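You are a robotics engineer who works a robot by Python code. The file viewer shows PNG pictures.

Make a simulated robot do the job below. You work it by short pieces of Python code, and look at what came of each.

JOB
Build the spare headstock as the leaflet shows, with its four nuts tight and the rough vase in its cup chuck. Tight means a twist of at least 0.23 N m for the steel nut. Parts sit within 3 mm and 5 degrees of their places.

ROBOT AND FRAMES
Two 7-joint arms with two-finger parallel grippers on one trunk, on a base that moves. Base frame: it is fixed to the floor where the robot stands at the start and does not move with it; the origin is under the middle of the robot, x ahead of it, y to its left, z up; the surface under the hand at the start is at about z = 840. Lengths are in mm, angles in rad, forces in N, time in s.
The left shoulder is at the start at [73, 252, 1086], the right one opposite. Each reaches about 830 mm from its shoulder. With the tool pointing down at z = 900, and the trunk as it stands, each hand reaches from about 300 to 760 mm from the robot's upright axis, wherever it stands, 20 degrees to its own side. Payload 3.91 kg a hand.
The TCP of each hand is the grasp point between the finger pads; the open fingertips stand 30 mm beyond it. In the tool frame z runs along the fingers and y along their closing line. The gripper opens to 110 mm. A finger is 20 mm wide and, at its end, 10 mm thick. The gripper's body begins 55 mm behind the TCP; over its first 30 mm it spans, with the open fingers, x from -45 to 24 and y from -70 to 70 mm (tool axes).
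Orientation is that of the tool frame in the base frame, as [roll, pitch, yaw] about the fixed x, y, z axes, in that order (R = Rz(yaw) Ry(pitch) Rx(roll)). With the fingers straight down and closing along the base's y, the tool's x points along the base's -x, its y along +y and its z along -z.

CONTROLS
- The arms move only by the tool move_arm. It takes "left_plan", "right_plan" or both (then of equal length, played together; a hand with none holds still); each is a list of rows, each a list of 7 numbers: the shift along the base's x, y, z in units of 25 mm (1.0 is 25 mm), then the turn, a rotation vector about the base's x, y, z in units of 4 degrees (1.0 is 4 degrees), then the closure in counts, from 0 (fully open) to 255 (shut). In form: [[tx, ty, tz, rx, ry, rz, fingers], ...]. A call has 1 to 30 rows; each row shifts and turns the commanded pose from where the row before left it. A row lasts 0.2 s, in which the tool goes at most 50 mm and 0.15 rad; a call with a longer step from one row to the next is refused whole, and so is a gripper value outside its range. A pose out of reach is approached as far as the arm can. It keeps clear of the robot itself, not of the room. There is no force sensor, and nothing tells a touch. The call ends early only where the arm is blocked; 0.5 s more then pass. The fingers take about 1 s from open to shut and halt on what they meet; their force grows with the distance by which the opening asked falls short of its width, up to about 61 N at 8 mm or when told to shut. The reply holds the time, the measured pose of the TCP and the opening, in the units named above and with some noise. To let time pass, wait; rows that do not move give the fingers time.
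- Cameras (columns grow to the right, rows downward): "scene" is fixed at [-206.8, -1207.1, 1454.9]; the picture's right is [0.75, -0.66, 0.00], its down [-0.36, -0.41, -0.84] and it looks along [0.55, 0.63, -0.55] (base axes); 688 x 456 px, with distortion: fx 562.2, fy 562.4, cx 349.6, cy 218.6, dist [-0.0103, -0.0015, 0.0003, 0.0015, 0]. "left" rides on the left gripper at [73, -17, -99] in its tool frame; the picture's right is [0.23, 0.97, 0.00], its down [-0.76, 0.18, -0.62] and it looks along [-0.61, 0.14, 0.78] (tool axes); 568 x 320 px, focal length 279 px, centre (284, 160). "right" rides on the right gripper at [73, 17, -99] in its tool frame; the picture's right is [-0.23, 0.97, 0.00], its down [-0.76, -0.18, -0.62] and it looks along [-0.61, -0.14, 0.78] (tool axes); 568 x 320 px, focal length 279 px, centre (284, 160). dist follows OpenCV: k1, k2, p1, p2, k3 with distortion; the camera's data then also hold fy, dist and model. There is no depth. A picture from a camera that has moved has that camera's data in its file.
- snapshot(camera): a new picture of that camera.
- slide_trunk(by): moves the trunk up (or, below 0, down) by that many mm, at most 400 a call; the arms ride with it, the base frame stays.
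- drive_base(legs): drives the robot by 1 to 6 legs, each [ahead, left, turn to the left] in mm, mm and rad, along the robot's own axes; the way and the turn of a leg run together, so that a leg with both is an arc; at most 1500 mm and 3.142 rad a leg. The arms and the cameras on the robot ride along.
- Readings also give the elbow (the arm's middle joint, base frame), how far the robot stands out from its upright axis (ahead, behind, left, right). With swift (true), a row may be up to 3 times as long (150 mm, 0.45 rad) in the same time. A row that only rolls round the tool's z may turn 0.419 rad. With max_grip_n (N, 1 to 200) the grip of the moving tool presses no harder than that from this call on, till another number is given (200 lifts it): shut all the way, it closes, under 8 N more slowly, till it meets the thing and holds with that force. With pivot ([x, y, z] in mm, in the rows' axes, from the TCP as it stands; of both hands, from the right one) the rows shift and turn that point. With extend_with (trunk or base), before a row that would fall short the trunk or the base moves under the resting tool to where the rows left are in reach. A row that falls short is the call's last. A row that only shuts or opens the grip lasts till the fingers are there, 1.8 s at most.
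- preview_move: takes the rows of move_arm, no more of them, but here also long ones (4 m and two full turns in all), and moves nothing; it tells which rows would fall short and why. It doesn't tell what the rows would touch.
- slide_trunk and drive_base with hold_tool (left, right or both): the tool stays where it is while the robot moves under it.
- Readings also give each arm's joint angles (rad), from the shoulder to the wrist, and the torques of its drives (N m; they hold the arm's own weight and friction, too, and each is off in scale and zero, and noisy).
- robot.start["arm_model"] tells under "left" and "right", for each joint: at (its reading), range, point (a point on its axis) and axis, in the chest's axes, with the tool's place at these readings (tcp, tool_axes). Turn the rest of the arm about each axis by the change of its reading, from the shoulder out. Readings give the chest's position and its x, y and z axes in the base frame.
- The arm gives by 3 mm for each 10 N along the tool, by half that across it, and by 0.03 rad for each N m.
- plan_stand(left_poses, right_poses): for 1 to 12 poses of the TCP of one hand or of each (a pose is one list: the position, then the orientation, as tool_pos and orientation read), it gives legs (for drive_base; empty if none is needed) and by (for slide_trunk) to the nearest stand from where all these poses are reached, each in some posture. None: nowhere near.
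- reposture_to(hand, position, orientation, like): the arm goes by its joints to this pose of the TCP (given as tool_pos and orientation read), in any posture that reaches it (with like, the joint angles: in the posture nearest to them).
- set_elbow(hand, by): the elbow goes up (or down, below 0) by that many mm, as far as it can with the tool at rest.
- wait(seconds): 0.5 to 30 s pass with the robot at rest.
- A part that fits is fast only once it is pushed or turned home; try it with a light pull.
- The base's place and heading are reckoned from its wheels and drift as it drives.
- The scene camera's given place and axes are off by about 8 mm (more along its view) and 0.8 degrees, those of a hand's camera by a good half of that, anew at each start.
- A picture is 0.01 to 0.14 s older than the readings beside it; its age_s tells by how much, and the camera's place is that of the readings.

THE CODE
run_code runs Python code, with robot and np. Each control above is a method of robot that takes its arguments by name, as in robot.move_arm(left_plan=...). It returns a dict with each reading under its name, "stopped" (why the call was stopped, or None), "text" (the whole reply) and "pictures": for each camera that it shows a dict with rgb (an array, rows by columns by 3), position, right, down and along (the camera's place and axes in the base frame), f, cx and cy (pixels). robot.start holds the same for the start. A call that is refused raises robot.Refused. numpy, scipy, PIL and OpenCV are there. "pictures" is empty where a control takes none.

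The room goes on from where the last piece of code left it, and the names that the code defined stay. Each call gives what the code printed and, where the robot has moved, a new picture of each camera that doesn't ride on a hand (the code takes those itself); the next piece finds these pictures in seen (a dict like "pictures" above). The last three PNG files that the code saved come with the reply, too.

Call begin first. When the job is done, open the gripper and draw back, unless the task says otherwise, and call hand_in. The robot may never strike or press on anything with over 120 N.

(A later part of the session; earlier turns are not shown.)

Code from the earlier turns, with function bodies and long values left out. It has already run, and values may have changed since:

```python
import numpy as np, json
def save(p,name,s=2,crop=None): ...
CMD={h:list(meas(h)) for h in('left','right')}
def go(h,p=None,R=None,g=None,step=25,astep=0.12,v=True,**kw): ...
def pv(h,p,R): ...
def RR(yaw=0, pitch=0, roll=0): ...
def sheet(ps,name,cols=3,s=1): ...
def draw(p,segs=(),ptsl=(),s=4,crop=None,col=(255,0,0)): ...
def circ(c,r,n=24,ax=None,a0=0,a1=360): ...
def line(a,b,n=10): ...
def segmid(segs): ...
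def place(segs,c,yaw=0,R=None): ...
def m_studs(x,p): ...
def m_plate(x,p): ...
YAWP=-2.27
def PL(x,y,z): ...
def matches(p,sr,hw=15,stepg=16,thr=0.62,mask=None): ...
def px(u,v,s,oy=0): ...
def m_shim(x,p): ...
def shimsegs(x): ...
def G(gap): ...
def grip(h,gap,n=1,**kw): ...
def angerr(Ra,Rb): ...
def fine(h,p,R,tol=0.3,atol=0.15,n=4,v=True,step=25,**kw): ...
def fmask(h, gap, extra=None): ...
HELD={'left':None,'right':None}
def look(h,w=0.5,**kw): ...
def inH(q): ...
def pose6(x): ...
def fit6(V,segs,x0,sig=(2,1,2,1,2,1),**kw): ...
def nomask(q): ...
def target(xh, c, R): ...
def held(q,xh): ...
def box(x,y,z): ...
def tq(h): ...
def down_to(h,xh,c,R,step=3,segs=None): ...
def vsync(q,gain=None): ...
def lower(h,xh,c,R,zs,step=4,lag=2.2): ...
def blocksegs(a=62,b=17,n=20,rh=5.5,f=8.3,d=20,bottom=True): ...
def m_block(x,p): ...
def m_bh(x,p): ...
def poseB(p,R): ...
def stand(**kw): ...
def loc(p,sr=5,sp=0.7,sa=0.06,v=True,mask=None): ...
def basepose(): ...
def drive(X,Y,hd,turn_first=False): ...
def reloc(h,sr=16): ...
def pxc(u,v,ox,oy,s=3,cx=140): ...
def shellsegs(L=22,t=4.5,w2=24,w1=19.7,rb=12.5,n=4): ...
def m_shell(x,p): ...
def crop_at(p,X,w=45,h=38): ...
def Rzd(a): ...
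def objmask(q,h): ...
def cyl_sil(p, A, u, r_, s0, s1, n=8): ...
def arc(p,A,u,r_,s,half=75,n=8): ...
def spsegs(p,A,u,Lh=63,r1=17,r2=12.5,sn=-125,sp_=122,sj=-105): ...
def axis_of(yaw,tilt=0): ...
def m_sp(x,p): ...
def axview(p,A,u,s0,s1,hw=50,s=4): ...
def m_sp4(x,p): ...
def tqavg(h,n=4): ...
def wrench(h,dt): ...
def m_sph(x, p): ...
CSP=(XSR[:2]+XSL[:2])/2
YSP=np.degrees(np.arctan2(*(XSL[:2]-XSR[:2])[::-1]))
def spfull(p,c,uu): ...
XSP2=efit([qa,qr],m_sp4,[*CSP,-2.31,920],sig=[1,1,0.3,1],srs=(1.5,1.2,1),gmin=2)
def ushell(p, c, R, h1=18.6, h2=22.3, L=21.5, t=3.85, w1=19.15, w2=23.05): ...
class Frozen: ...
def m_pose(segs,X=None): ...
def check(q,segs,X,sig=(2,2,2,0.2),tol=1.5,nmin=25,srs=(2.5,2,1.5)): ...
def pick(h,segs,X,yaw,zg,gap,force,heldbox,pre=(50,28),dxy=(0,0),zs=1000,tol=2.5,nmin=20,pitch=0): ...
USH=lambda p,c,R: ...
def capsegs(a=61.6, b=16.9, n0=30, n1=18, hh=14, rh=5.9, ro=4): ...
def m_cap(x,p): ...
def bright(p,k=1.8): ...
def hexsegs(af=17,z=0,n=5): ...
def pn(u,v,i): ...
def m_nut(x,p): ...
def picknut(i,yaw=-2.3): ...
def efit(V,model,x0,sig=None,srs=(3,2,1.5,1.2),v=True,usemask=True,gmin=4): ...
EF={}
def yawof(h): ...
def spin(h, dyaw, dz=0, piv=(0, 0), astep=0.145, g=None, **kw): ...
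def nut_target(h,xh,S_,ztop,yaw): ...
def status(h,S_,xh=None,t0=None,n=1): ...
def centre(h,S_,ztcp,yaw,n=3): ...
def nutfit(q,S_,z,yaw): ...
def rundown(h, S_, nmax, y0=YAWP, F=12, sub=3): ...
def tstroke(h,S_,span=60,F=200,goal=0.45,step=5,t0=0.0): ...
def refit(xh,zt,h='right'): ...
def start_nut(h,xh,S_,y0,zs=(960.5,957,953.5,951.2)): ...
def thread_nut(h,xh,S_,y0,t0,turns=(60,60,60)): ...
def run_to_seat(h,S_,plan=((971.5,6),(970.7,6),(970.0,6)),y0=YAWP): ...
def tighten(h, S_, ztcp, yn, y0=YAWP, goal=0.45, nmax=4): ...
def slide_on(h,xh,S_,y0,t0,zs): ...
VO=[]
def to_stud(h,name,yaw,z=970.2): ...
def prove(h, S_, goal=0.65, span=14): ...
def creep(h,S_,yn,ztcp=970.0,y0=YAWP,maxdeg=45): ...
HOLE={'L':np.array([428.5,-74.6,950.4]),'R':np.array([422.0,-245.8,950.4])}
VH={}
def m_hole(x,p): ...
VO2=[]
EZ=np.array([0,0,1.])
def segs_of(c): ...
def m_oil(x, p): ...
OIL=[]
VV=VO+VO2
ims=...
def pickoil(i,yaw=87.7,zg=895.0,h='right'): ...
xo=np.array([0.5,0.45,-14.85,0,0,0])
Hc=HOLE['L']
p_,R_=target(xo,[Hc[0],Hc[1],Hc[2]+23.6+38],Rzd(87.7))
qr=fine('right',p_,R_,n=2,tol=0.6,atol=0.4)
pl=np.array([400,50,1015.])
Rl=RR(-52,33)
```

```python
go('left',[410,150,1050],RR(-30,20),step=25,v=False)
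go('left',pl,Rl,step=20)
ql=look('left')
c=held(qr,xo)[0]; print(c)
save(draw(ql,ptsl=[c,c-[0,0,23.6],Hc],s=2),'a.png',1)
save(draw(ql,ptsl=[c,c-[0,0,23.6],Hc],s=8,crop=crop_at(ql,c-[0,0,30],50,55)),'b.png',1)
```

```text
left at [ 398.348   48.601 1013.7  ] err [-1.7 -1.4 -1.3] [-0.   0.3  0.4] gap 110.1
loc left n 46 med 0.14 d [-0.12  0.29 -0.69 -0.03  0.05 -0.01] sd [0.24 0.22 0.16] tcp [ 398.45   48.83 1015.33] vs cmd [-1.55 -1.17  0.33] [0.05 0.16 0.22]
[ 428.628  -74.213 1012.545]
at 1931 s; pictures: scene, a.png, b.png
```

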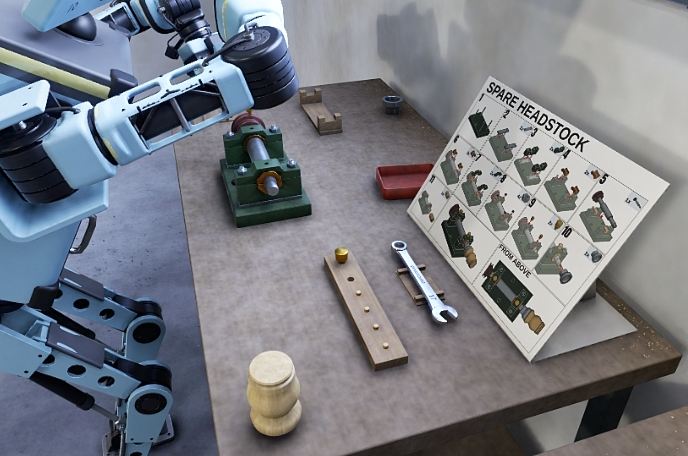

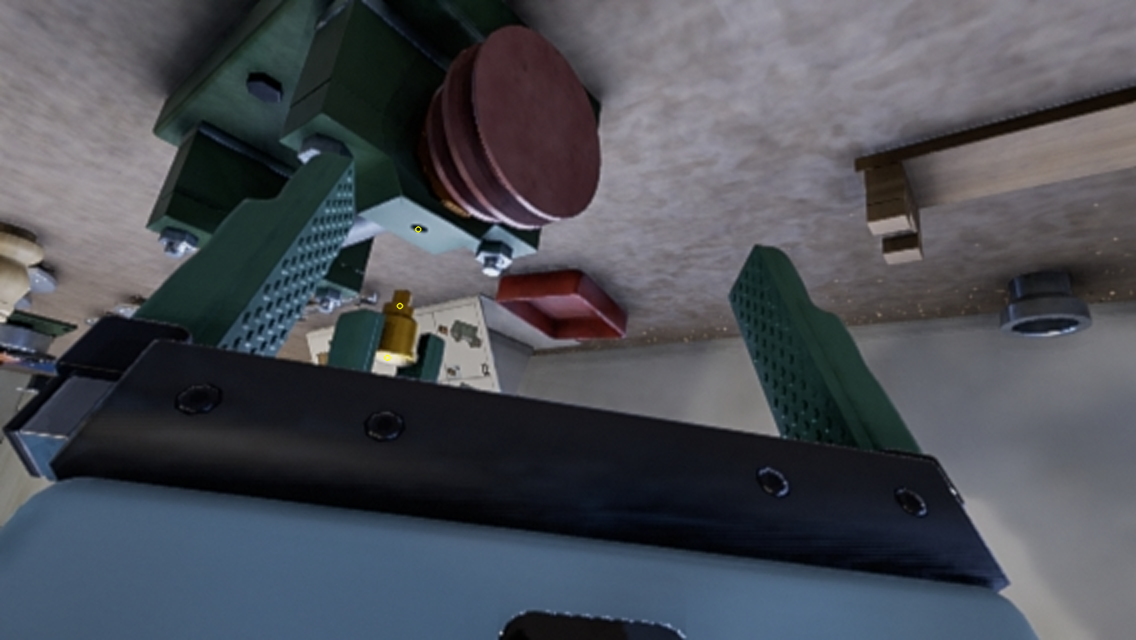

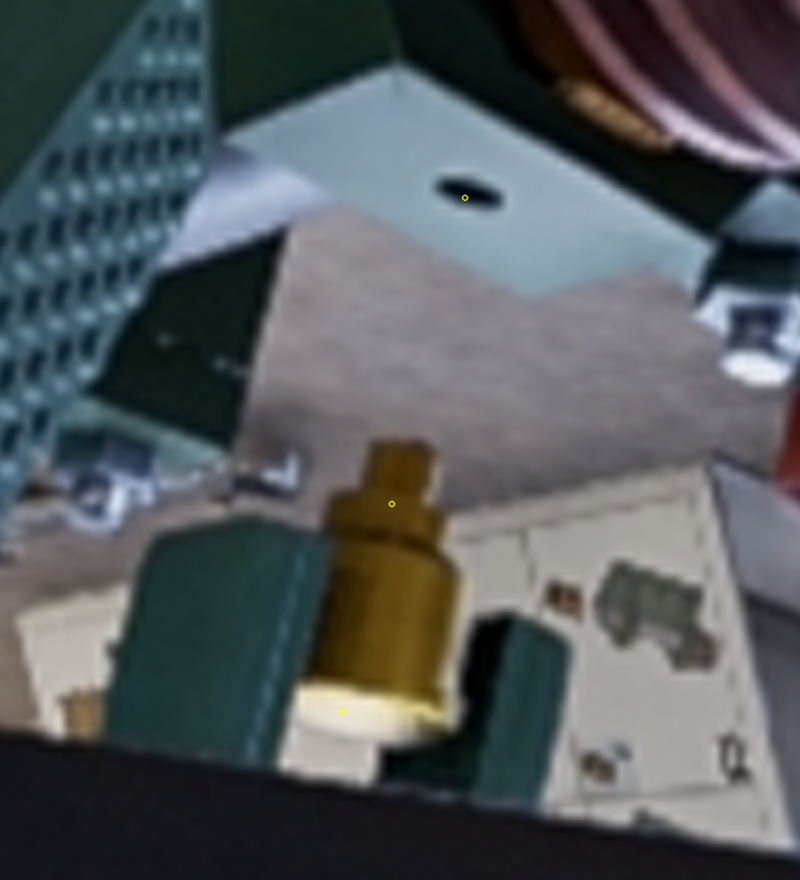

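```python
def oil_t(xo,Hc,dz,dxy=(0,0),yaw=87.7): return target(xo,[Hc[0]+dxy[0],Hc[1]+dxy[1],Hc[2]+23.6+dz],Rzd(yaw))
def oil_step(xo,Hc,dz,t0,dxy=(0,0),side=True,step=1.5):
    p_,R_=oil_t(xo,Hc,dz,dxy); go('right',p_,R_,step=step,v=False); q=status('right',Hc,xo,t0,n=2)
    print('     collar above cap %.2f'%(held(q,xo)[0][2]-23.6-Hc[2]))
    if side:
        ql=look('left',v=False); IM.append(draw(ql,s=7,crop=crop_at(ql,Hc+[0,0,12],30,28)))
    return q
IM=[]
p_,R_=oil_t(xo,Hc,10); q=fine('right',p_,R_,n=5,tol=0.3,atol=0.3,step=5)
t0=tqavg('right',3)
for dz in (8,5.5,3.5):
    q=oil_step(xo,Hc,dz,t0)
    if held(q,xo)[0][2]-23.6-Hc[2]-dz>1.8: break
sheet(IM,'a.png',4)
```

```text
fine right n 168 sd [0.09 0.1  0.06] err [0.43 0.31 0.73] [ 0.1  -0.09  0.1 ] read [ 0.3 -0.4  0.5]
 fine right n 165 sd [0.09 0.1  0.06] err [0.42 0.29 0.76] [ 0.12 -0.08  0.12] read [ 0.2 -0.3  0.6]
 fine right n 166 sd [0.09 0.1  0.06] err [0.42 0.34 0.79] [ 0.11 -0.08  0.12] read [ 0.2 -0.3  0.6]
 fine right n 171 sd [0.09 0.1  0.06] err [-0.7   0.25  0.  ] [-0.37  0.09 -0.37] read [-0.5 -1.3 -0.1]
 fine right n 166 sd [0.09 0.1  0.06] err [-0.15 -0.11 -0.13] [ 0.09 -0.1   0.11] read [-0.9 -0.4 -1.2]
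  yaw 87.7 n 167 pt [ -0.03  -0.07 982.16] lag [-0.05 -0.1  -0.34] [ 0.11 -0.1   0.11] t7 -0.015 gap 21.1 load [-0.09  0.47 -0.09 -0.1  -0.02 -0.  ]
     collar above cap 7.66
  yaw 87.7 n 162 pt [ -0.13  -0.41 979.7 ] lag [-0.16 -0.45 -0.3 ] [ 0.15 -0.11  0.14] t7 -0.010 gap 21.1 load [ 0.7   0.74  0.26 -0.03  0.11  0.  ]
     collar above cap 5.20
  yaw 87.7 n 158 pt [ -0.04  -0.45 976.94] lag [-0.08 -0.49 -1.06] [ 0.19 -0.16  0.11] t7 -0.025 gap 21.1 load [ 0.89  1.14 -0.09  0.12 -0.02 -0.01]
     collar above cap 2.44
at 1948 s; pictures: scene, a.png
```

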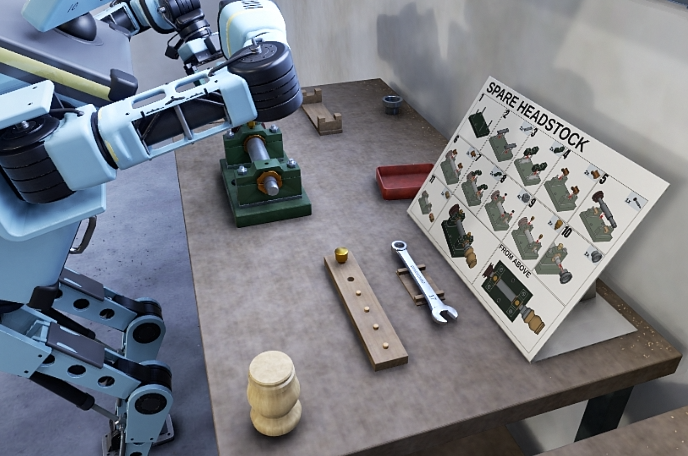

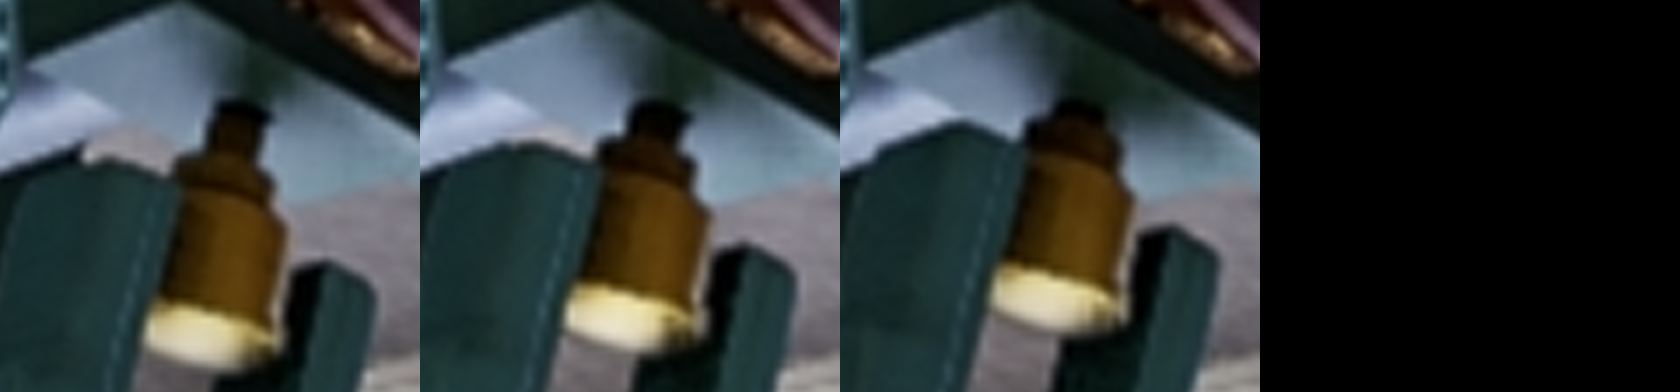

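```python
IM=[]
for dz in (1,-1,-2.5,-4):
    q=oil_step(xo,Hc,dz,t0)
for dz in (-1,1.5):
    q=oil_step(xo,Hc,dz,t0)
sheet(IM,'a.png',3)
```

```text
yaw 87.7 n 158 pt [ -0.13  -0.41 975.07] lag [-0.2  -0.43 -0.43] [ 0.08 -0.26  0.12] t7 -0.005 gap 21.1 load [ 2.33 -1.01 -0.18  0.07 -0.08  0.01]
     collar above cap 0.57
  yaw 87.7 n 156 pt [ -0.02   0.28 973.3 ] lag [-0.07  0.24 -0.2 ] [ 0.15 -0.18  0.12] t7 -0.025 gap 21.1 load [ 1.6   3.04  1.28 -0.18  0.08 -0.01]
     collar above cap -1.20
  yaw 87.7 n 152 pt [ -0.03   0.25 973.29] lag [-0.08  0.18  1.29] [ 0.25 -0.21  0.11] t7 -0.025 gap 21.1 load [ 2.06  3.99  4.95 -0.15  0.09 -0.01]
     collar above cap -1.21
  yaw 87.7 n 158 pt [ -0.01   0.19 973.28] lag [-0.07  0.11  2.78] [ 0.29 -0.22  0.11] t7 -0.005 gap 21.1 load [ 2.23  3.62  6.68 -0.1   0.13  0.01]
     collar above cap -1.21
  yaw 87.7 n 147 pt [ -0.08   0.22 973.28] lag [-0.13  0.16 -0.22] [ 0.23 -0.21  0.11] t7 -0.010 gap 21.1 load [ 1.43  2.41  2.23  0.23 -0.    0.  ]
     collar above cap -1.22
  yaw 87.7 n 154 pt [  0.03   0.12 973.25] lag [ 0.01  0.07 -2.75] [ 0.18 -0.07  0.17] t7 -0.055 gap 21.1 load [-0.9   3.49 -4.22  0.2  -0.05 -0.05]
     collar above cap -1.25
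at 1974 s; pictures: scene, a.png
```

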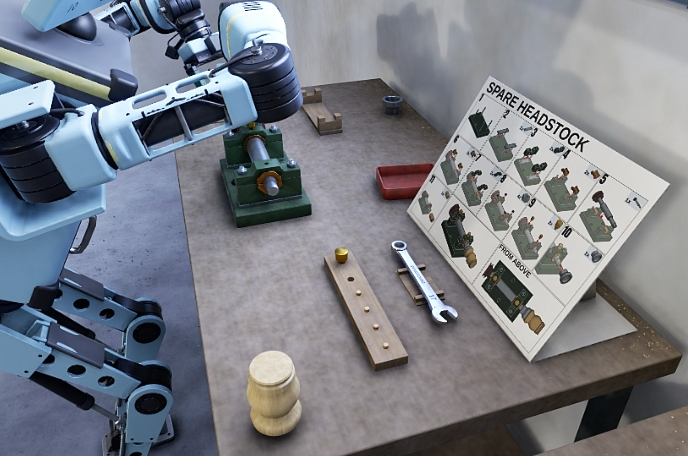

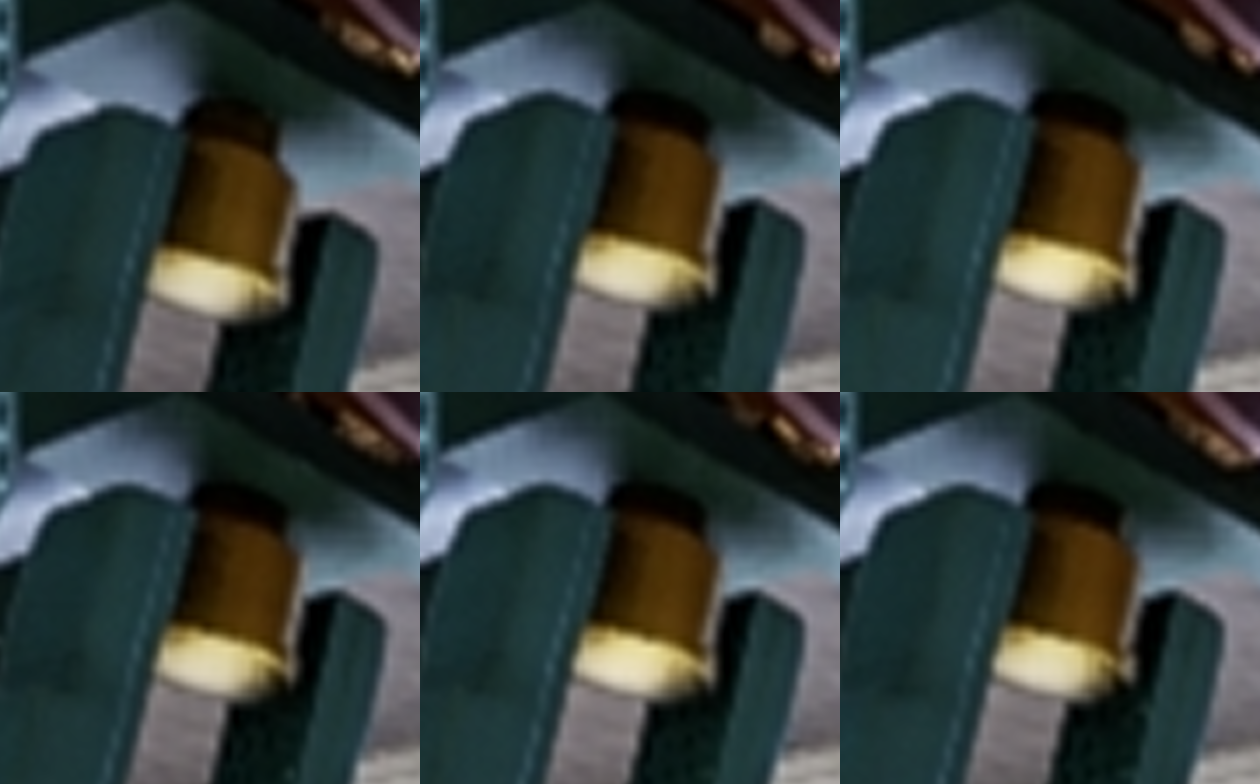

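```python
p_,R_=oil_t(xo,Hc,-1.3); go('right',p_,R_,step=1.5,v=False)
grip('right',36); HELD['right']=None
go('right',CMD['right'][0]+[0,0,45],step=6,v=False)
q=look('right'); vsync(q); ql=look('left')
x=efit([q],m_oil,[Hc[0],Hc[1],973.3,11.1,10.1],sig=[2,2,0.1,0.05,0.05],gmin=3)
sheet([draw(q,m_oil(x,q),s=5,crop=crop_at(q,Hc+[0,0,15],50,45)),draw(ql,m_oil(x,ql),s=5,crop=crop_at(ql,Hc+[0,0,15],50,45))],'b.png',2)
go('right',[470,-400,1040],RR(87.7),step=30,v=False)
qb,q3=pickoil(1)
```

```text
right gap 36.2
loc right n 196 med 0.16 d [ 0.18  0.42 -0.12  0.09 -0.08  0.17] sd [0.1  0.1  0.07] tcp [ 429.87  -75.93 1030.94] vs cmd [ 0.47 -0.64 -2.11] [-0.14  0.06 -0.27]
loc left n 44 med 0.11 d [ 0.22  0.23 -0.78 -0.02  0.06 -0.  ] sd [0.24 0.22 0.16] tcp [ 398.72   48.91 1015.13] vs cmd [-1.28 -1.09  0.13] [0.03 0.13 0.21]
fit [429.121 -74.186 973.309  11.13   10.1  ] 
  sd [0.098 0.126 0.1   0.048 0.05 ] n 16 med px 0.24
loc right n 117 med 0.19 d [ 0.03 -0.34  1.8   0.05 -0.05  0.08] sd [0.09 0.09 0.09] tcp [ 493.14 -467.57  974.79] vs cmd [ 0.12  0.37 -0.21] [ 0.    0.09 -0.24]
 fine right n 78 sd [0.08 0.08 0.09] err [ 0.93 -0.07  1.05] [ 0.04  0.08 -0.24] read [ 0.3 -1.4  1.1]
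 fine right n 81 sd [0.08 0.08 0.08] err [ 0.79 -0.07  0.26] [0.   0.02 0.25] read [ 0.3 -0.6  0.1]
fit [ 492.817 -468.112  879.807   11.151   10.219] 
  sd [0.083 0.113 0.05  0.045 0.05 ] n 16 med px 0.11
 fine right n 56 sd [0.08 0.08 0.08] err [0.05 0.65 0.16] [-0.03  0.1   0.25] read [-2.1 -1.4  0. ]
 fine right n 58 sd [0.08 0.07 0.08] err [-0.09  0.51  0.13] [ 0.03  0.08 -0.25] read [-2.2 -1.4  0. ]
fit [ 492.862 -468.199  879.808   11.174   10.219] 
  sd [0.075 0.12  0.05  0.044 0.05 ] n 16 med px 0.16
loc right n 36 med 0.29 d [ 1.11  1.43  0.88  0.05 -0.11  0.1 ] sd [0.08 0.06 0.07] tcp [ 494.47 -468.88  899.09] vs cmd [ 1.11 -0.93  0.09] [ 0.04  0.1  -0.29]
 fine right n 37 sd [0.07 0.06 0.06] err [-0.12 -1.35 -0.45] [0.05 0.07 0.33] read [ 0.2 -2.4 -1.5]
 fine right n 37 sd [0.07 0.06 0.06] err [ 0.54  0.05 -0.27] [-0.    0.07  0.3 ] read [-0.5 -1.9 -0.7]
 fine right n 39 sd [0.07 0.06 0.06] err [-0.52  0.42  0.15] [-0.04  0.1  -0.2 ] read [-1.6 -1.5 -0.4]
right gap 21.3
loc right n 42 med 0.29 d [-0.1   0.79 -0.03  0.04 -0.03  0.  ] sd [0.07 0.06 0.06] tcp [ 492.98 -467.68  895.35] vs cmd [-0.11  0.06  0.27] [-0.01  0.05 -0.13]
  yaw 87.6 n 45 pt [ -0.2    0.15 899.62] lag [-0.27 -0.04  0.55] [ 0.04 -0.01 -0.21] t7 -0.010 gap 21.3 load [-1.03 -0.36  0.18  0.02 -0.16  0.  ]
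  yaw 87.6 n 51 pt [ -0.54   1.05 911.41] lag [-0.61  0.85  0.34] [ 0.1  -0.01 -0.19] t7 0.000 gap 21.3 load [-1.72 -0.78 -0.07  0.13 -0.31  0.01]
loc right n 70 med 0.24 d [-0.07 -0.84  0.76  0.08 -0.    0.07] sd [0.08 0.08 0.08] tcp [ 491.79 -467.27  931.1 ] vs cmd [-1.3   0.47  0.02] [ 0.04 -0.03 -0.2 ]
at 2004 s; pictures: scene, b.png, a.png
```

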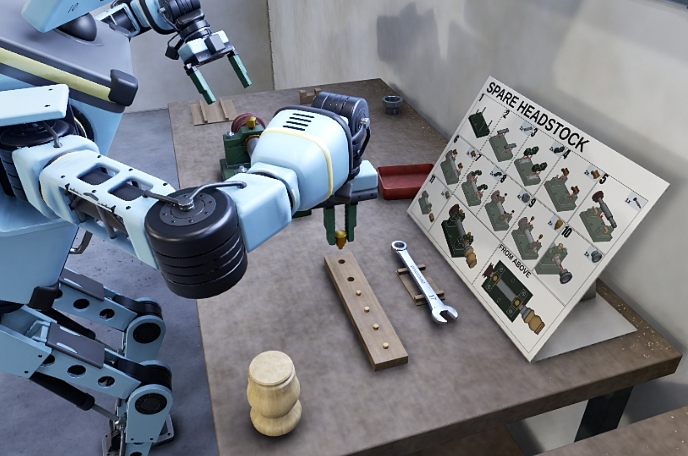

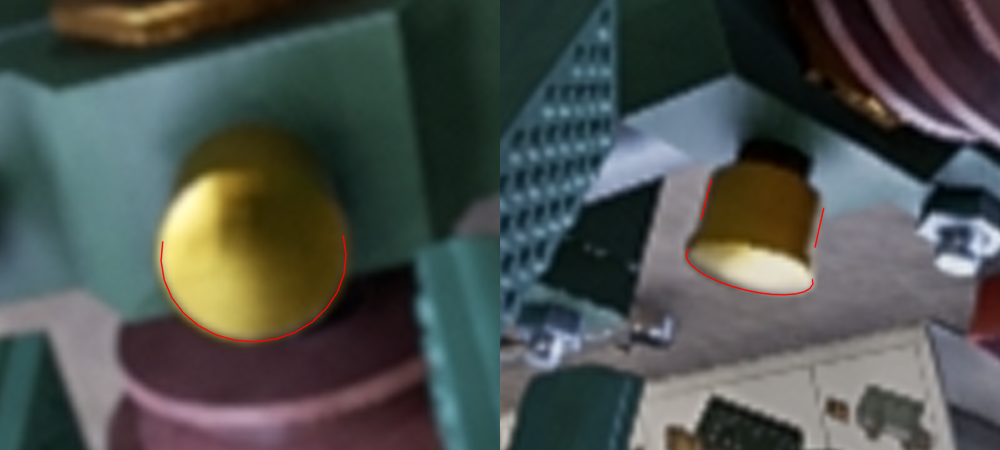

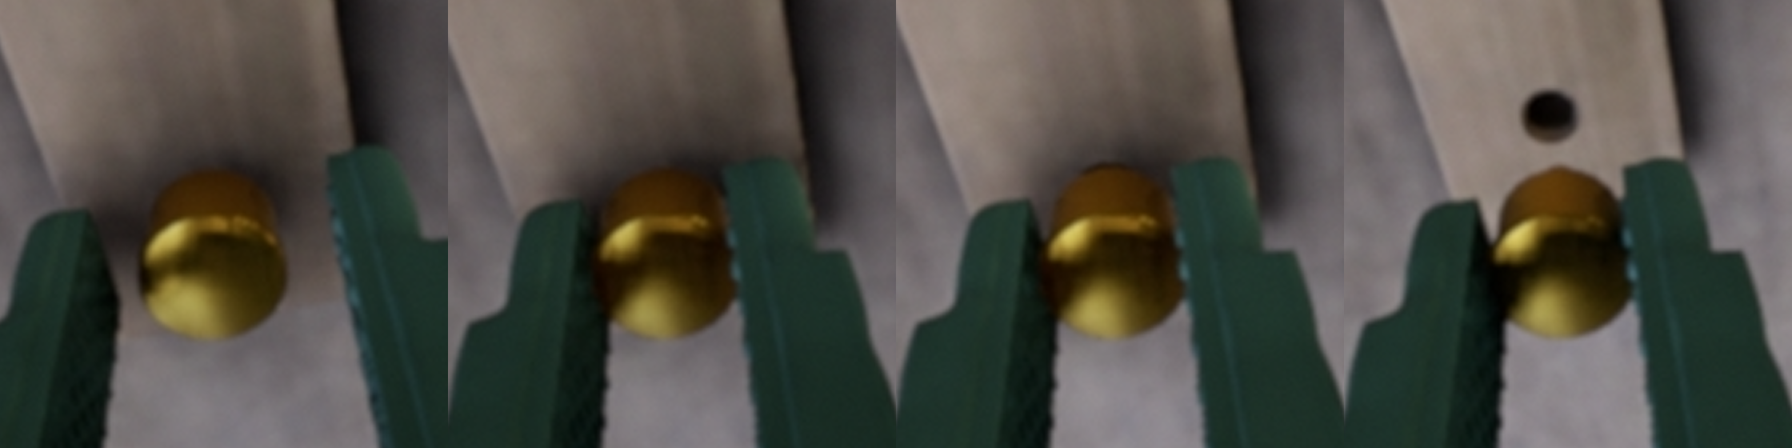

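```python
xo=np.array([-0.15,0.4,-15.75,0,0,0]); Hc=HOLE['R']
go('right',CMD['right'][0]*[1,1,0]+[0,0,1035],step=25,v=False)
p_,R_=oil_t(xo,Hc,40); go('right',p_,R_,step=30,v=False); q=look('right'); vsync(q)
p_,R_=oil_t(xo,Hc,18); go('right',p_,R_,step=10,v=False); q=look('right'); vsync(q)
save(draw(q,[circ(Hc,3.8)],s=6,crop=crop_at(q,Hc+[0,0,15],50,45)),'b.png',1)
IM=[]
p_,R_=oil_t(xo,Hc,10); q=fine('right',p_,R_,n=6,tol=0.3,atol=0.3,step=5)
t0=tqavg('right',3)
for dz in (8,5.5,3.5):
    q=oil_step(xo,Hc,dz,t0,side=False); IM.append(draw(q,s=5,crop=crop_at(q,Hc+[0,0,15],40,40)))
    if held(q,xo)[0][2]-23.6-Hc[2]-dz>1.8: break
sheet(IM,'a.png',4)
```

```text
loc right n 108 med 0.20 d [-0.32 -0.39  0.6   0.06 -0.11  0.11] sd [0.17 0.13 0.14] tcp [ 420.82 -242.4  1028.32] vs cmd [-1.18  1.72 -1.43] [ 0.04  0.05 -0.17]
loc right n 90 med 0.18 d [-0.04  0.75 -0.36  0.02 -0.04  0.06] sd [0.15 0.12 0.11] tcp [ 420.71 -245.53 1007.43] vs cmd [-1.28 -1.41 -0.32] [ 0.03  0.01 -0.2 ]
 fine right n 91 sd [0.14 0.12 0.12] err [-0.59 -0.01 -0.07] [0.03 0.   0.31] read [-1.7 -0.6  0.3]
 fine right n 92 sd [0.14 0.12 0.12] err [ 0.48 -0.27 -0.21] [ 0.03 -0.    0.3 ] read [-0.2 -1.7 -0.1]
 fine right n 90 sd [0.16 0.12 0.14] err [-0.07  0.38  0.48] [-0.05 -0.27 -0.05] read [-0.6 -0.9  0.8]
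 fine right n 92 sd [0.14 0.12 0.12] err [-0.09  0.35  0.6 ] [-0.07 -0.27 -0.08] read [-0.6 -1.   0.8]
 fine right n 92 sd [0.16 0.12 0.14] err [0.72 0.22 0.35] [-0.1  -0.3  -0.09] read [ 0.6 -2.4  0.2]
 fine right n 95 sd [0.14 0.12 0.12] err [ 0.02 -0.97  0.08] [ 0.16  0.22 -0.07] read [-1.2 -1.8  0.3]
  yaw 87.7 n 92 pt [  0.19   0.4  982.45] lag [0.24 0.38 0.44] [ 0.1   0.19 -0.07] t7 -0.040 gap 21.3 load [ 0.07  1.27  0.05 -0.24 -0.01 -0.03]
     collar above cap 8.44
  yaw 87.7 n 83 pt [ -0.31  -0.66 979.39] lag [-0.26 -0.71 -0.12] [ 0.18  0.17 -0.08] t7 -0.025 gap 21.3 load [-0.06 -0.26  0.17  0.05  0.01 -0.02]
     collar above cap 5.38
  yaw 87.7 n 83 pt [  0.14   0.51 977.47] lag [ 0.2   0.49 -0.04] [ 0.09  0.21 -0.06] t7 0.000 gap 21.3 load [ 0.37  0.58 -0.3  -0.12  0.07  0.01]
     collar above cap 3.46
at 2022 s; pictures: scene, b.png, a.png
```

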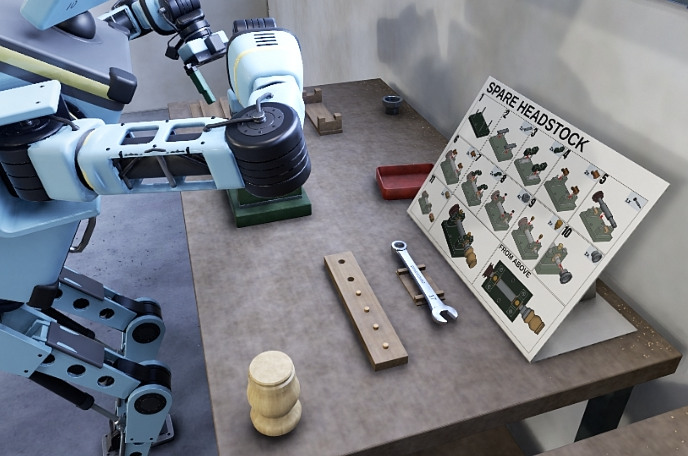

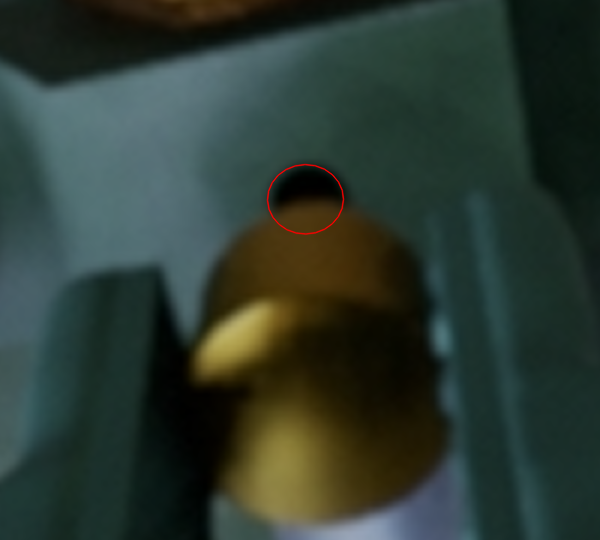

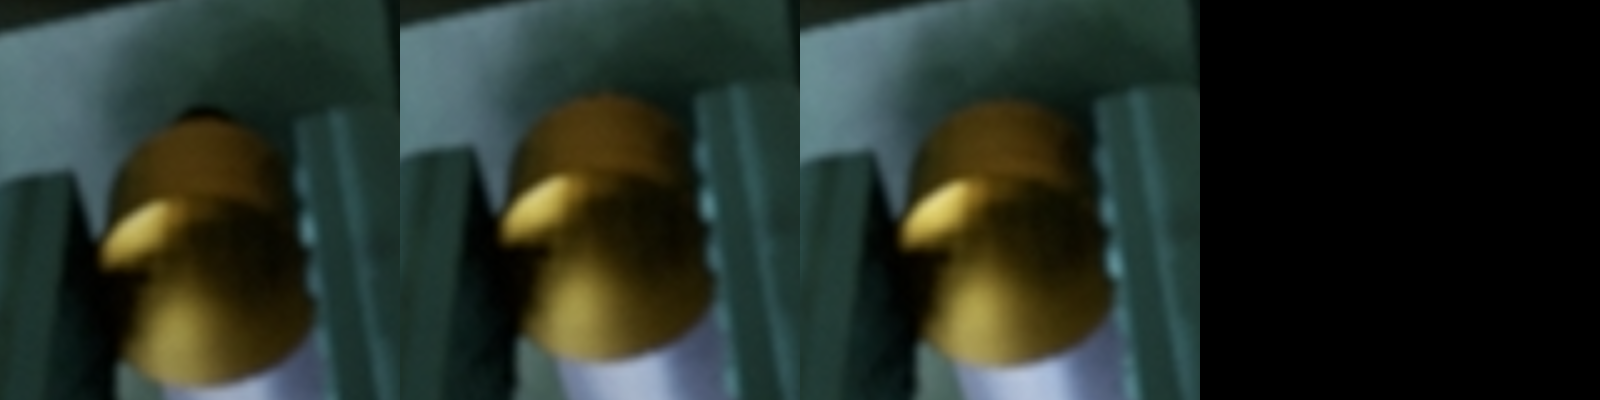

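```python
IM=[]
for dz in (1,-1,-2.5,-4,-1,1.5):
    q=oil_step(xo,Hc,dz,t0,side=False); IM.append(draw(q,s=5,crop=crop_at(q,Hc+[0,0,15],40,40)))
    if held(q,xo)[0][2]-23.6-Hc[2]-dz>3.5: break
sheet(IM,'a.png',3)
```

```text
yaw 87.7 n 84 pt [  0.05   0.37 975.76] lag [0.1  0.33 0.75] [ 0.14  0.2  -0.08] t7 0.000 gap 21.3 load [ 0.35  0.91 -0.05 -0.18  0.09  0.01]
     collar above cap 1.75
  yaw 87.7 n 85 pt [ -0.2    0.47 973.41] lag [-0.16  0.42  0.4 ] [ 0.15  0.15 -0.11] t7 -0.015 gap 21.3 load [ 0.17  0.72 -0.17 -0.13  0.06 -0.  ]
     collar above cap -0.60
  yaw 87.7 n 82 pt [ -0.06   0.36 972.83] lag [0.02 0.32 1.32] [ 0.14  0.29 -0.09] t7 -0.015 gap 21.3 load [ 0.56 -0.    2.33 -0.04  0.07 -0.  ]
     collar above cap -1.18
  yaw 87.7 n 84 pt [  0.18   0.23 972.81] lag [0.16 0.23 2.8 ] [-0.   -0.07 -0.07] t7 -0.015 gap 21.3 load [ 1.37 -0.05  6.33 -0.05  0.17 -0.  ]
     collar above cap -1.20
  yaw 87.7 n 84 pt [  0.17   0.29 972.79] lag [ 0.15  0.27 -0.22] [ 0.08 -0.06 -0.07] t7 -0.025 gap 21.3 load [ 1.75  3.23 -2.02  0.08  0.05 -0.01]
     collar above cap -1.22
  yaw 87.7 n 90 pt [  0.14   0.3  972.79] lag [ 0.13  0.29 -2.72] [ 0.05 -0.05 -0.07] t7 -0.035 gap 21.3 load [ 1.31  3.56 -6.28  0.16 -0.03 -0.03]
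     collar above cap -1.22
at 2040 s; pictures: scene, a.png
```

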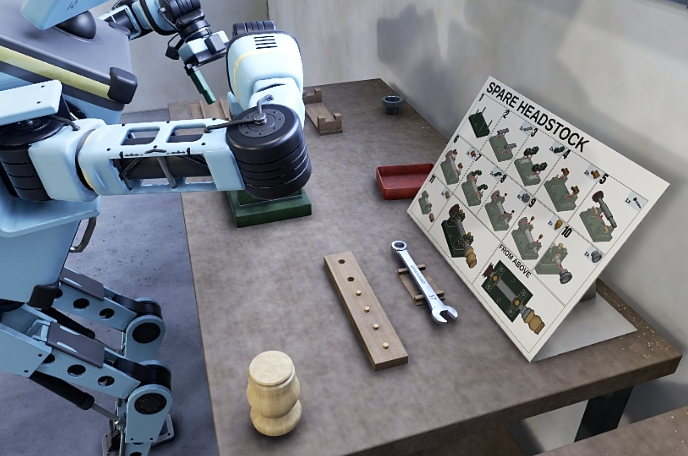

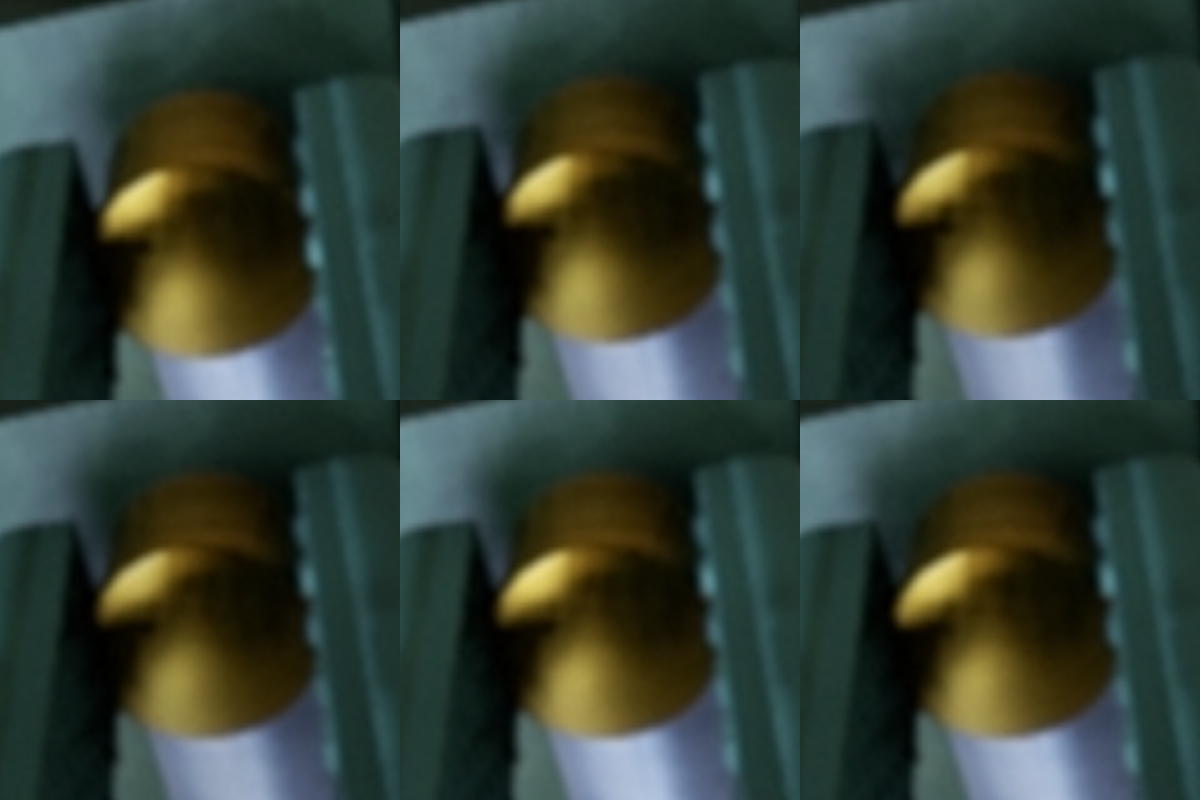

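```python
p_,R_=oil_t(xo,Hc,-1.3); go('right',p_,R_,step=1.5,v=False)
grip('right',36); HELD['right']=None
go('right',CMD['right'][0]+[0,0,45],step=6,v=False)
go('left',[430,250,1070],RR(0),step=30,v=False)
VNS=[]
go('right',[420,-350,1035],RR(87.7),g=G(110),step=25,v=False)
for pos,yaw,pit in (((420,-370,985),87.7,0),((420,-365,950),87.7,25),((430,-370,985),40,0),((440,-320,1020),-2.3,0)):
    o=pv('right',pos,RR(yaw,pit))
    if not o.startswith('every'): print(pos,o[:200]); continue
    go('right',pos,RR(yaw,pit),step=20,v=False); q=look('right'); vsync(q); VNS.append(q)
sheet([draw(q,s=4,crop=crop_at(q,[420,-290,920],70,55)) for q in VNS],'a.png',2,1.3)
```

```text
right gap 36.3
loc right n 99 med 0.24 d [ 1.65 -0.16  0.58  0.03 -0.07  0.1 ] sd [0.09 0.12 0.07] tcp [ 419.52 -369.03  985.52] vs cmd [-0.48  0.97  0.52] [ 0.03 -0.16 -0.11]
loc right n 62 med 0.32 d [ 1.08  0.31 -0.34  0.09 -0.03  0.06] sd [0.09 0.08 0.07] tcp [ 420.84 -365.26  950.16] vs cmd [ 0.84 -0.26  0.16] [-0.26 -0.01  0.11]
loc right n 61 med 0.28 d [ 0.7   0.01 -0.41 -0.02 -0.04  0.01] sd [0.11 0.12 0.16] tcp [ 429.25 -370.17  984.95] vs cmd [-0.75 -0.17 -0.05] [ 0.01 -0.08 -0.18]
loc right n 134 med 0.22 d [ 0.18  0.53 -0.26 -0.02  0.01  0.14] sd [0.1  0.07 0.07] tcp [ 439.21 -319.87 1019.65] vs cmd [-0.79  0.13 -0.35] [-0.08 -0.22  0.1 ]
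at 2060 s; pictures: scene, a.png
```

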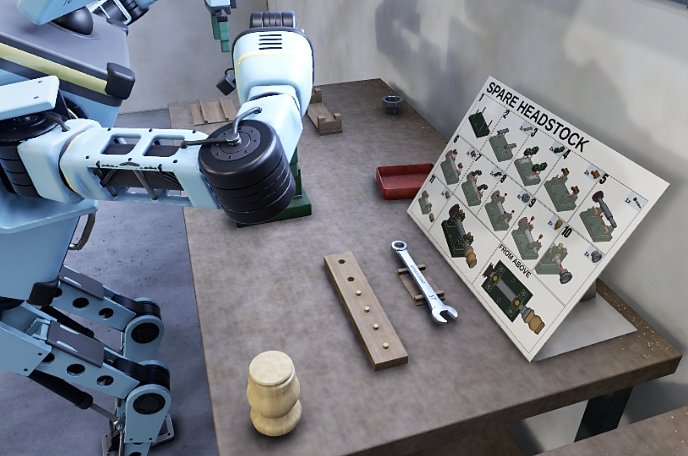

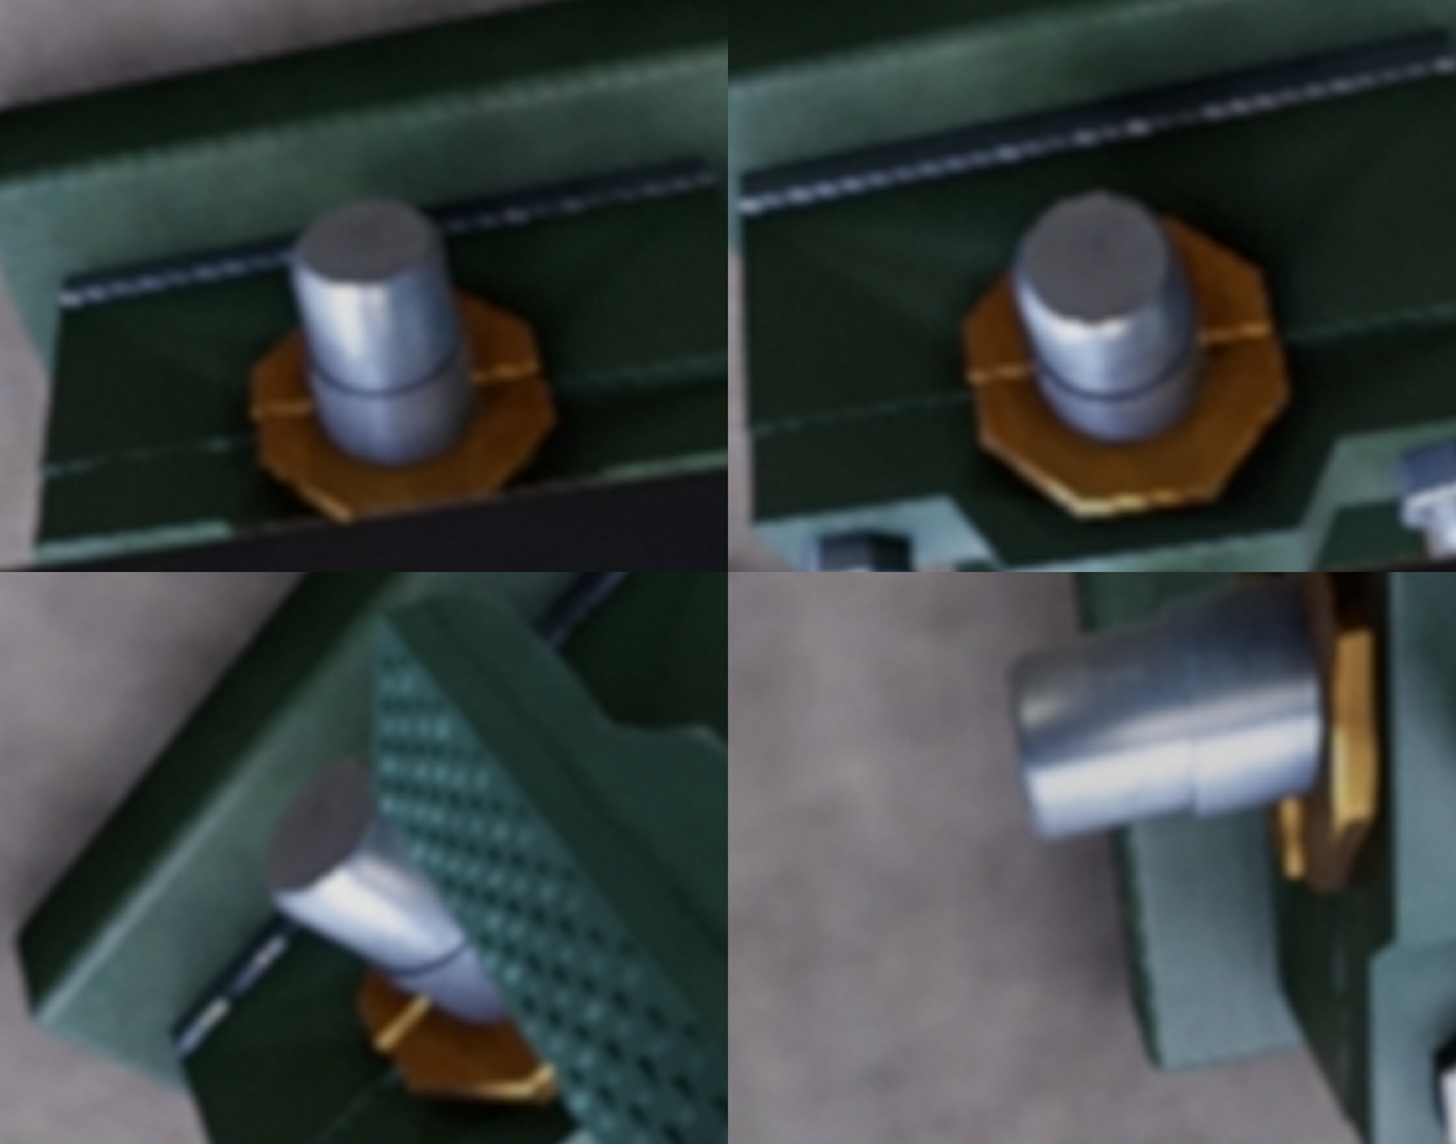

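```python
UO=Rzd(YAWP)@np.array([0,-1.,0]); UX=Rzd(YAWP)@np.array([1.,0,0])
AXM=np.array([UX,np.cross(UO,UX),UO]).T
def cone_sil(p,A,u,r0,r1,s0,s1,n=5):
    w=p['position']-A; w=w-(w@u)*u; D=np.linalg.norm(w); w/=D; v=np.cross(u,w); out=[]
    sc=(p['position']-A)@u; rc=r0+(r1-r0)*(sc-s0)/(s1-s0); ca=np.clip(rc/D,-.99,.99); sa=np.sqrt(1-ca**2)
    for sg in (-1,1):
        d=ca*w+sg*sa*v; P=[A+(s0+(s1-s0)*t)*u+(r0+(r1-r0)*t)*d for t in np.linspace(0,1,n+1)]; out+=segs_of(np.array(P))
    return out
def m_nose(x,p):
    A=np.array(x[:3]); S=[]
    if (p['position']-A)@UO>40: S+=segs_of(circ(A,x[3],16,AXM)); S+=segs_of(arc(p,A,UO,x[5]+0.5,-x[6],60,6))
    else: S+=segs_of(arc(p,A,UO,x[4],-0.5,70,8)); S+=segs_of(arc(p,A,UO,x[5]+0.5,-x[6],50,4))
    S+=cone_sil(p,A,UO,x[4]+(x[5]-x[4])*0.15,x[4]+(x[5]-x[4])*0.85,-0.15*x[6],-0.85*x[6])
    return S
xn=efit(VNS,m_nose,[419.9,-302,920.6,9.7,10.7,11.5,20],sig=[2,3,2,2,2,2,4],srs=(4,3,2,1.5),gmin=3)
sheet([draw(q,m_nose(xn,q),s=6,crop=crop_at(q,[420,-292,920],40,35)) for q in VNS],'a.png',4)
```

```text
fit [ 418.822 -299.248  919.514    9.786   11.333   11.384   19.154] 
  sd [0.051 0.117 0.11  0.062 0.127 0.126 0.255] n 89 med px 0.22
at 2060 s; pictures: a.png
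```

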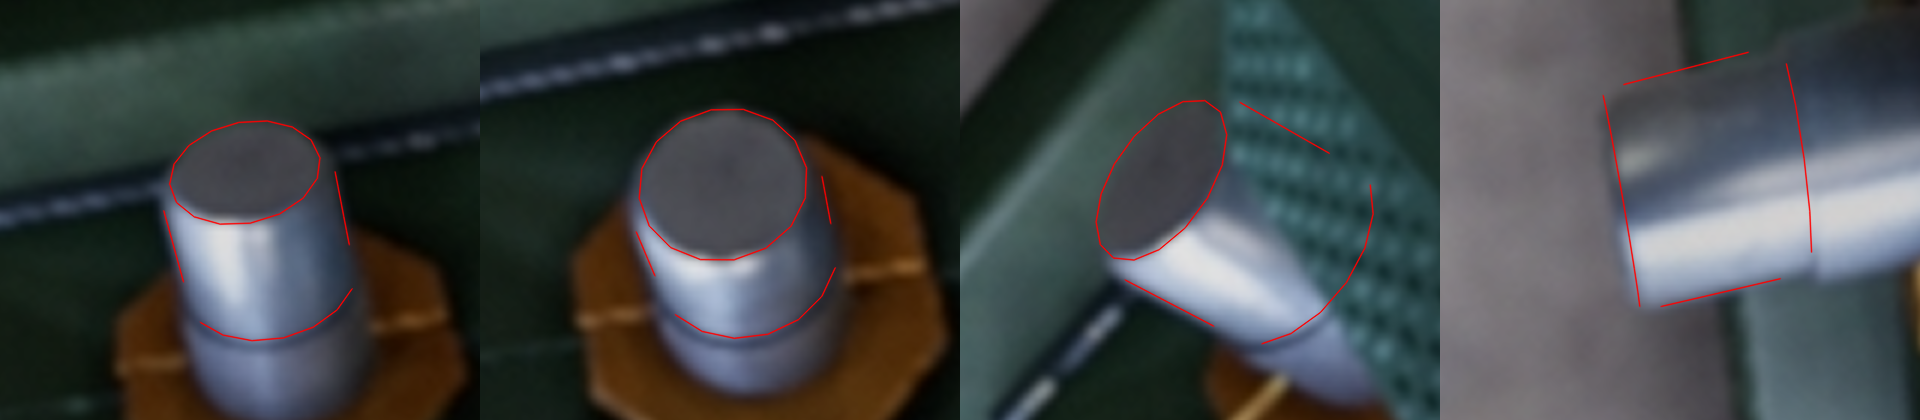

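```python
A0=np.array([425.3,-160.35,920.5]); UY=-UO
ims=[axview(VH['R'][2],A0,UY,-150,-30,hw=35,s=6),axview(VH['L'][0],A0,UY,50,170,hw=35,s=6),axview(VH['R'][0],A0,UY,-150,-30,hw=35,s=6),axview(VH['L'][2],A0,UY,50,170,hw=35,s=6)]
sheet(ims,'a.png',2)
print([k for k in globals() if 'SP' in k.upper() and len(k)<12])
```

```text
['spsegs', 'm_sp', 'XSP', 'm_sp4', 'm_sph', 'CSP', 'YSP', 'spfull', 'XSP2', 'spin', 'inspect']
at 2060 s; pictures: a.png
```

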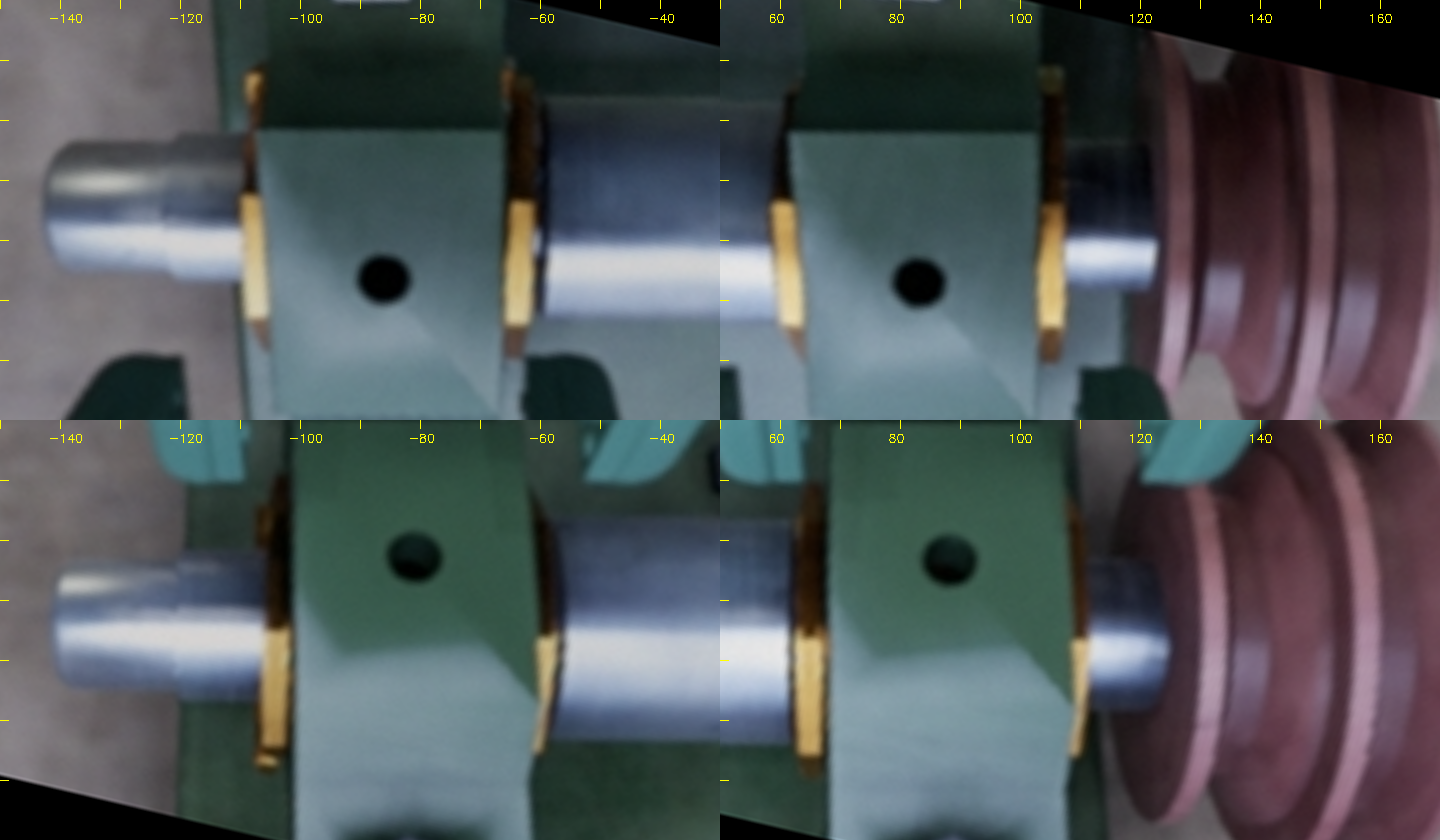

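```python
print(XSP2, CSP, YSP)
VS={}
go('right',[440,-320,1035],RR(-2.3),v=False)
for s in (-120,-62,62,120):
    c=A0+s*UY+Rzd(YAWP)@np.array([45,17,0]); 
    go('right',[c[0],c[1],1030],RR(-2.3),step=30,v=False); q=look('right'); vsync(q); VS[s]=q; print('cam s',(q['position']-A0)@UY, (q['position']-A0)@UX)
sheet([axview(VS[s],A0,UY,s-40,s+50,hw=40,s=8) for s in VS],'a.png',2)
```

```text
[ 425.494 -161.058   -2.207  920.945] [ 425.62  -160.942] 87.68908843476515
loc right n 126 med 0.21 d [ 1.89  0.23 -0.32 -0.04 -0.13  0.12] sd [0.11 0.08 0.06] tcp [ 467.07 -266.36 1029.56] vs cmd [ 0.89 -1.3  -0.44] [0.1  0.24 0.11]
cam s -88.74046332783401 -27.33903182106442
loc right n 122 med 0.17 d [ 0.14  0.01 -0.75  0.03  0.    0.21] sd [0.11 0.1  0.06] tcp [ 467.63 -207.11 1029.05] vs cmd [-0.85 -0.01 -0.95] [0.09 0.3  0.12]
cam s -29.506332854836543 -29.025547255207545
loc right n 171 med 0.16 d [-0.75  0.05  0.24 -0.08 -0.12  0.11] sd [0.1  0.1  0.08] tcp [ 471.88  -83.27 1031.78] vs cmd [-1.52 -0.07  1.78] [ 0.01 -0.18  0.14]
cam s 94.47485430611981 -30.502755543213468
loc right n 173 med 0.20 d [-0.42 -0.22 -0.09 -0.12 -0.    0.11] sd [0.1  0.08 0.09] tcp [ 475.76  -23.84 1029.15] vs cmd [ 0.07  1.4  -0.85] [ 0.   -0.22  0.13]
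cam s 154.04728002898096 -29.04369893316908
at 2066 s; pictures: scene, a.png
```

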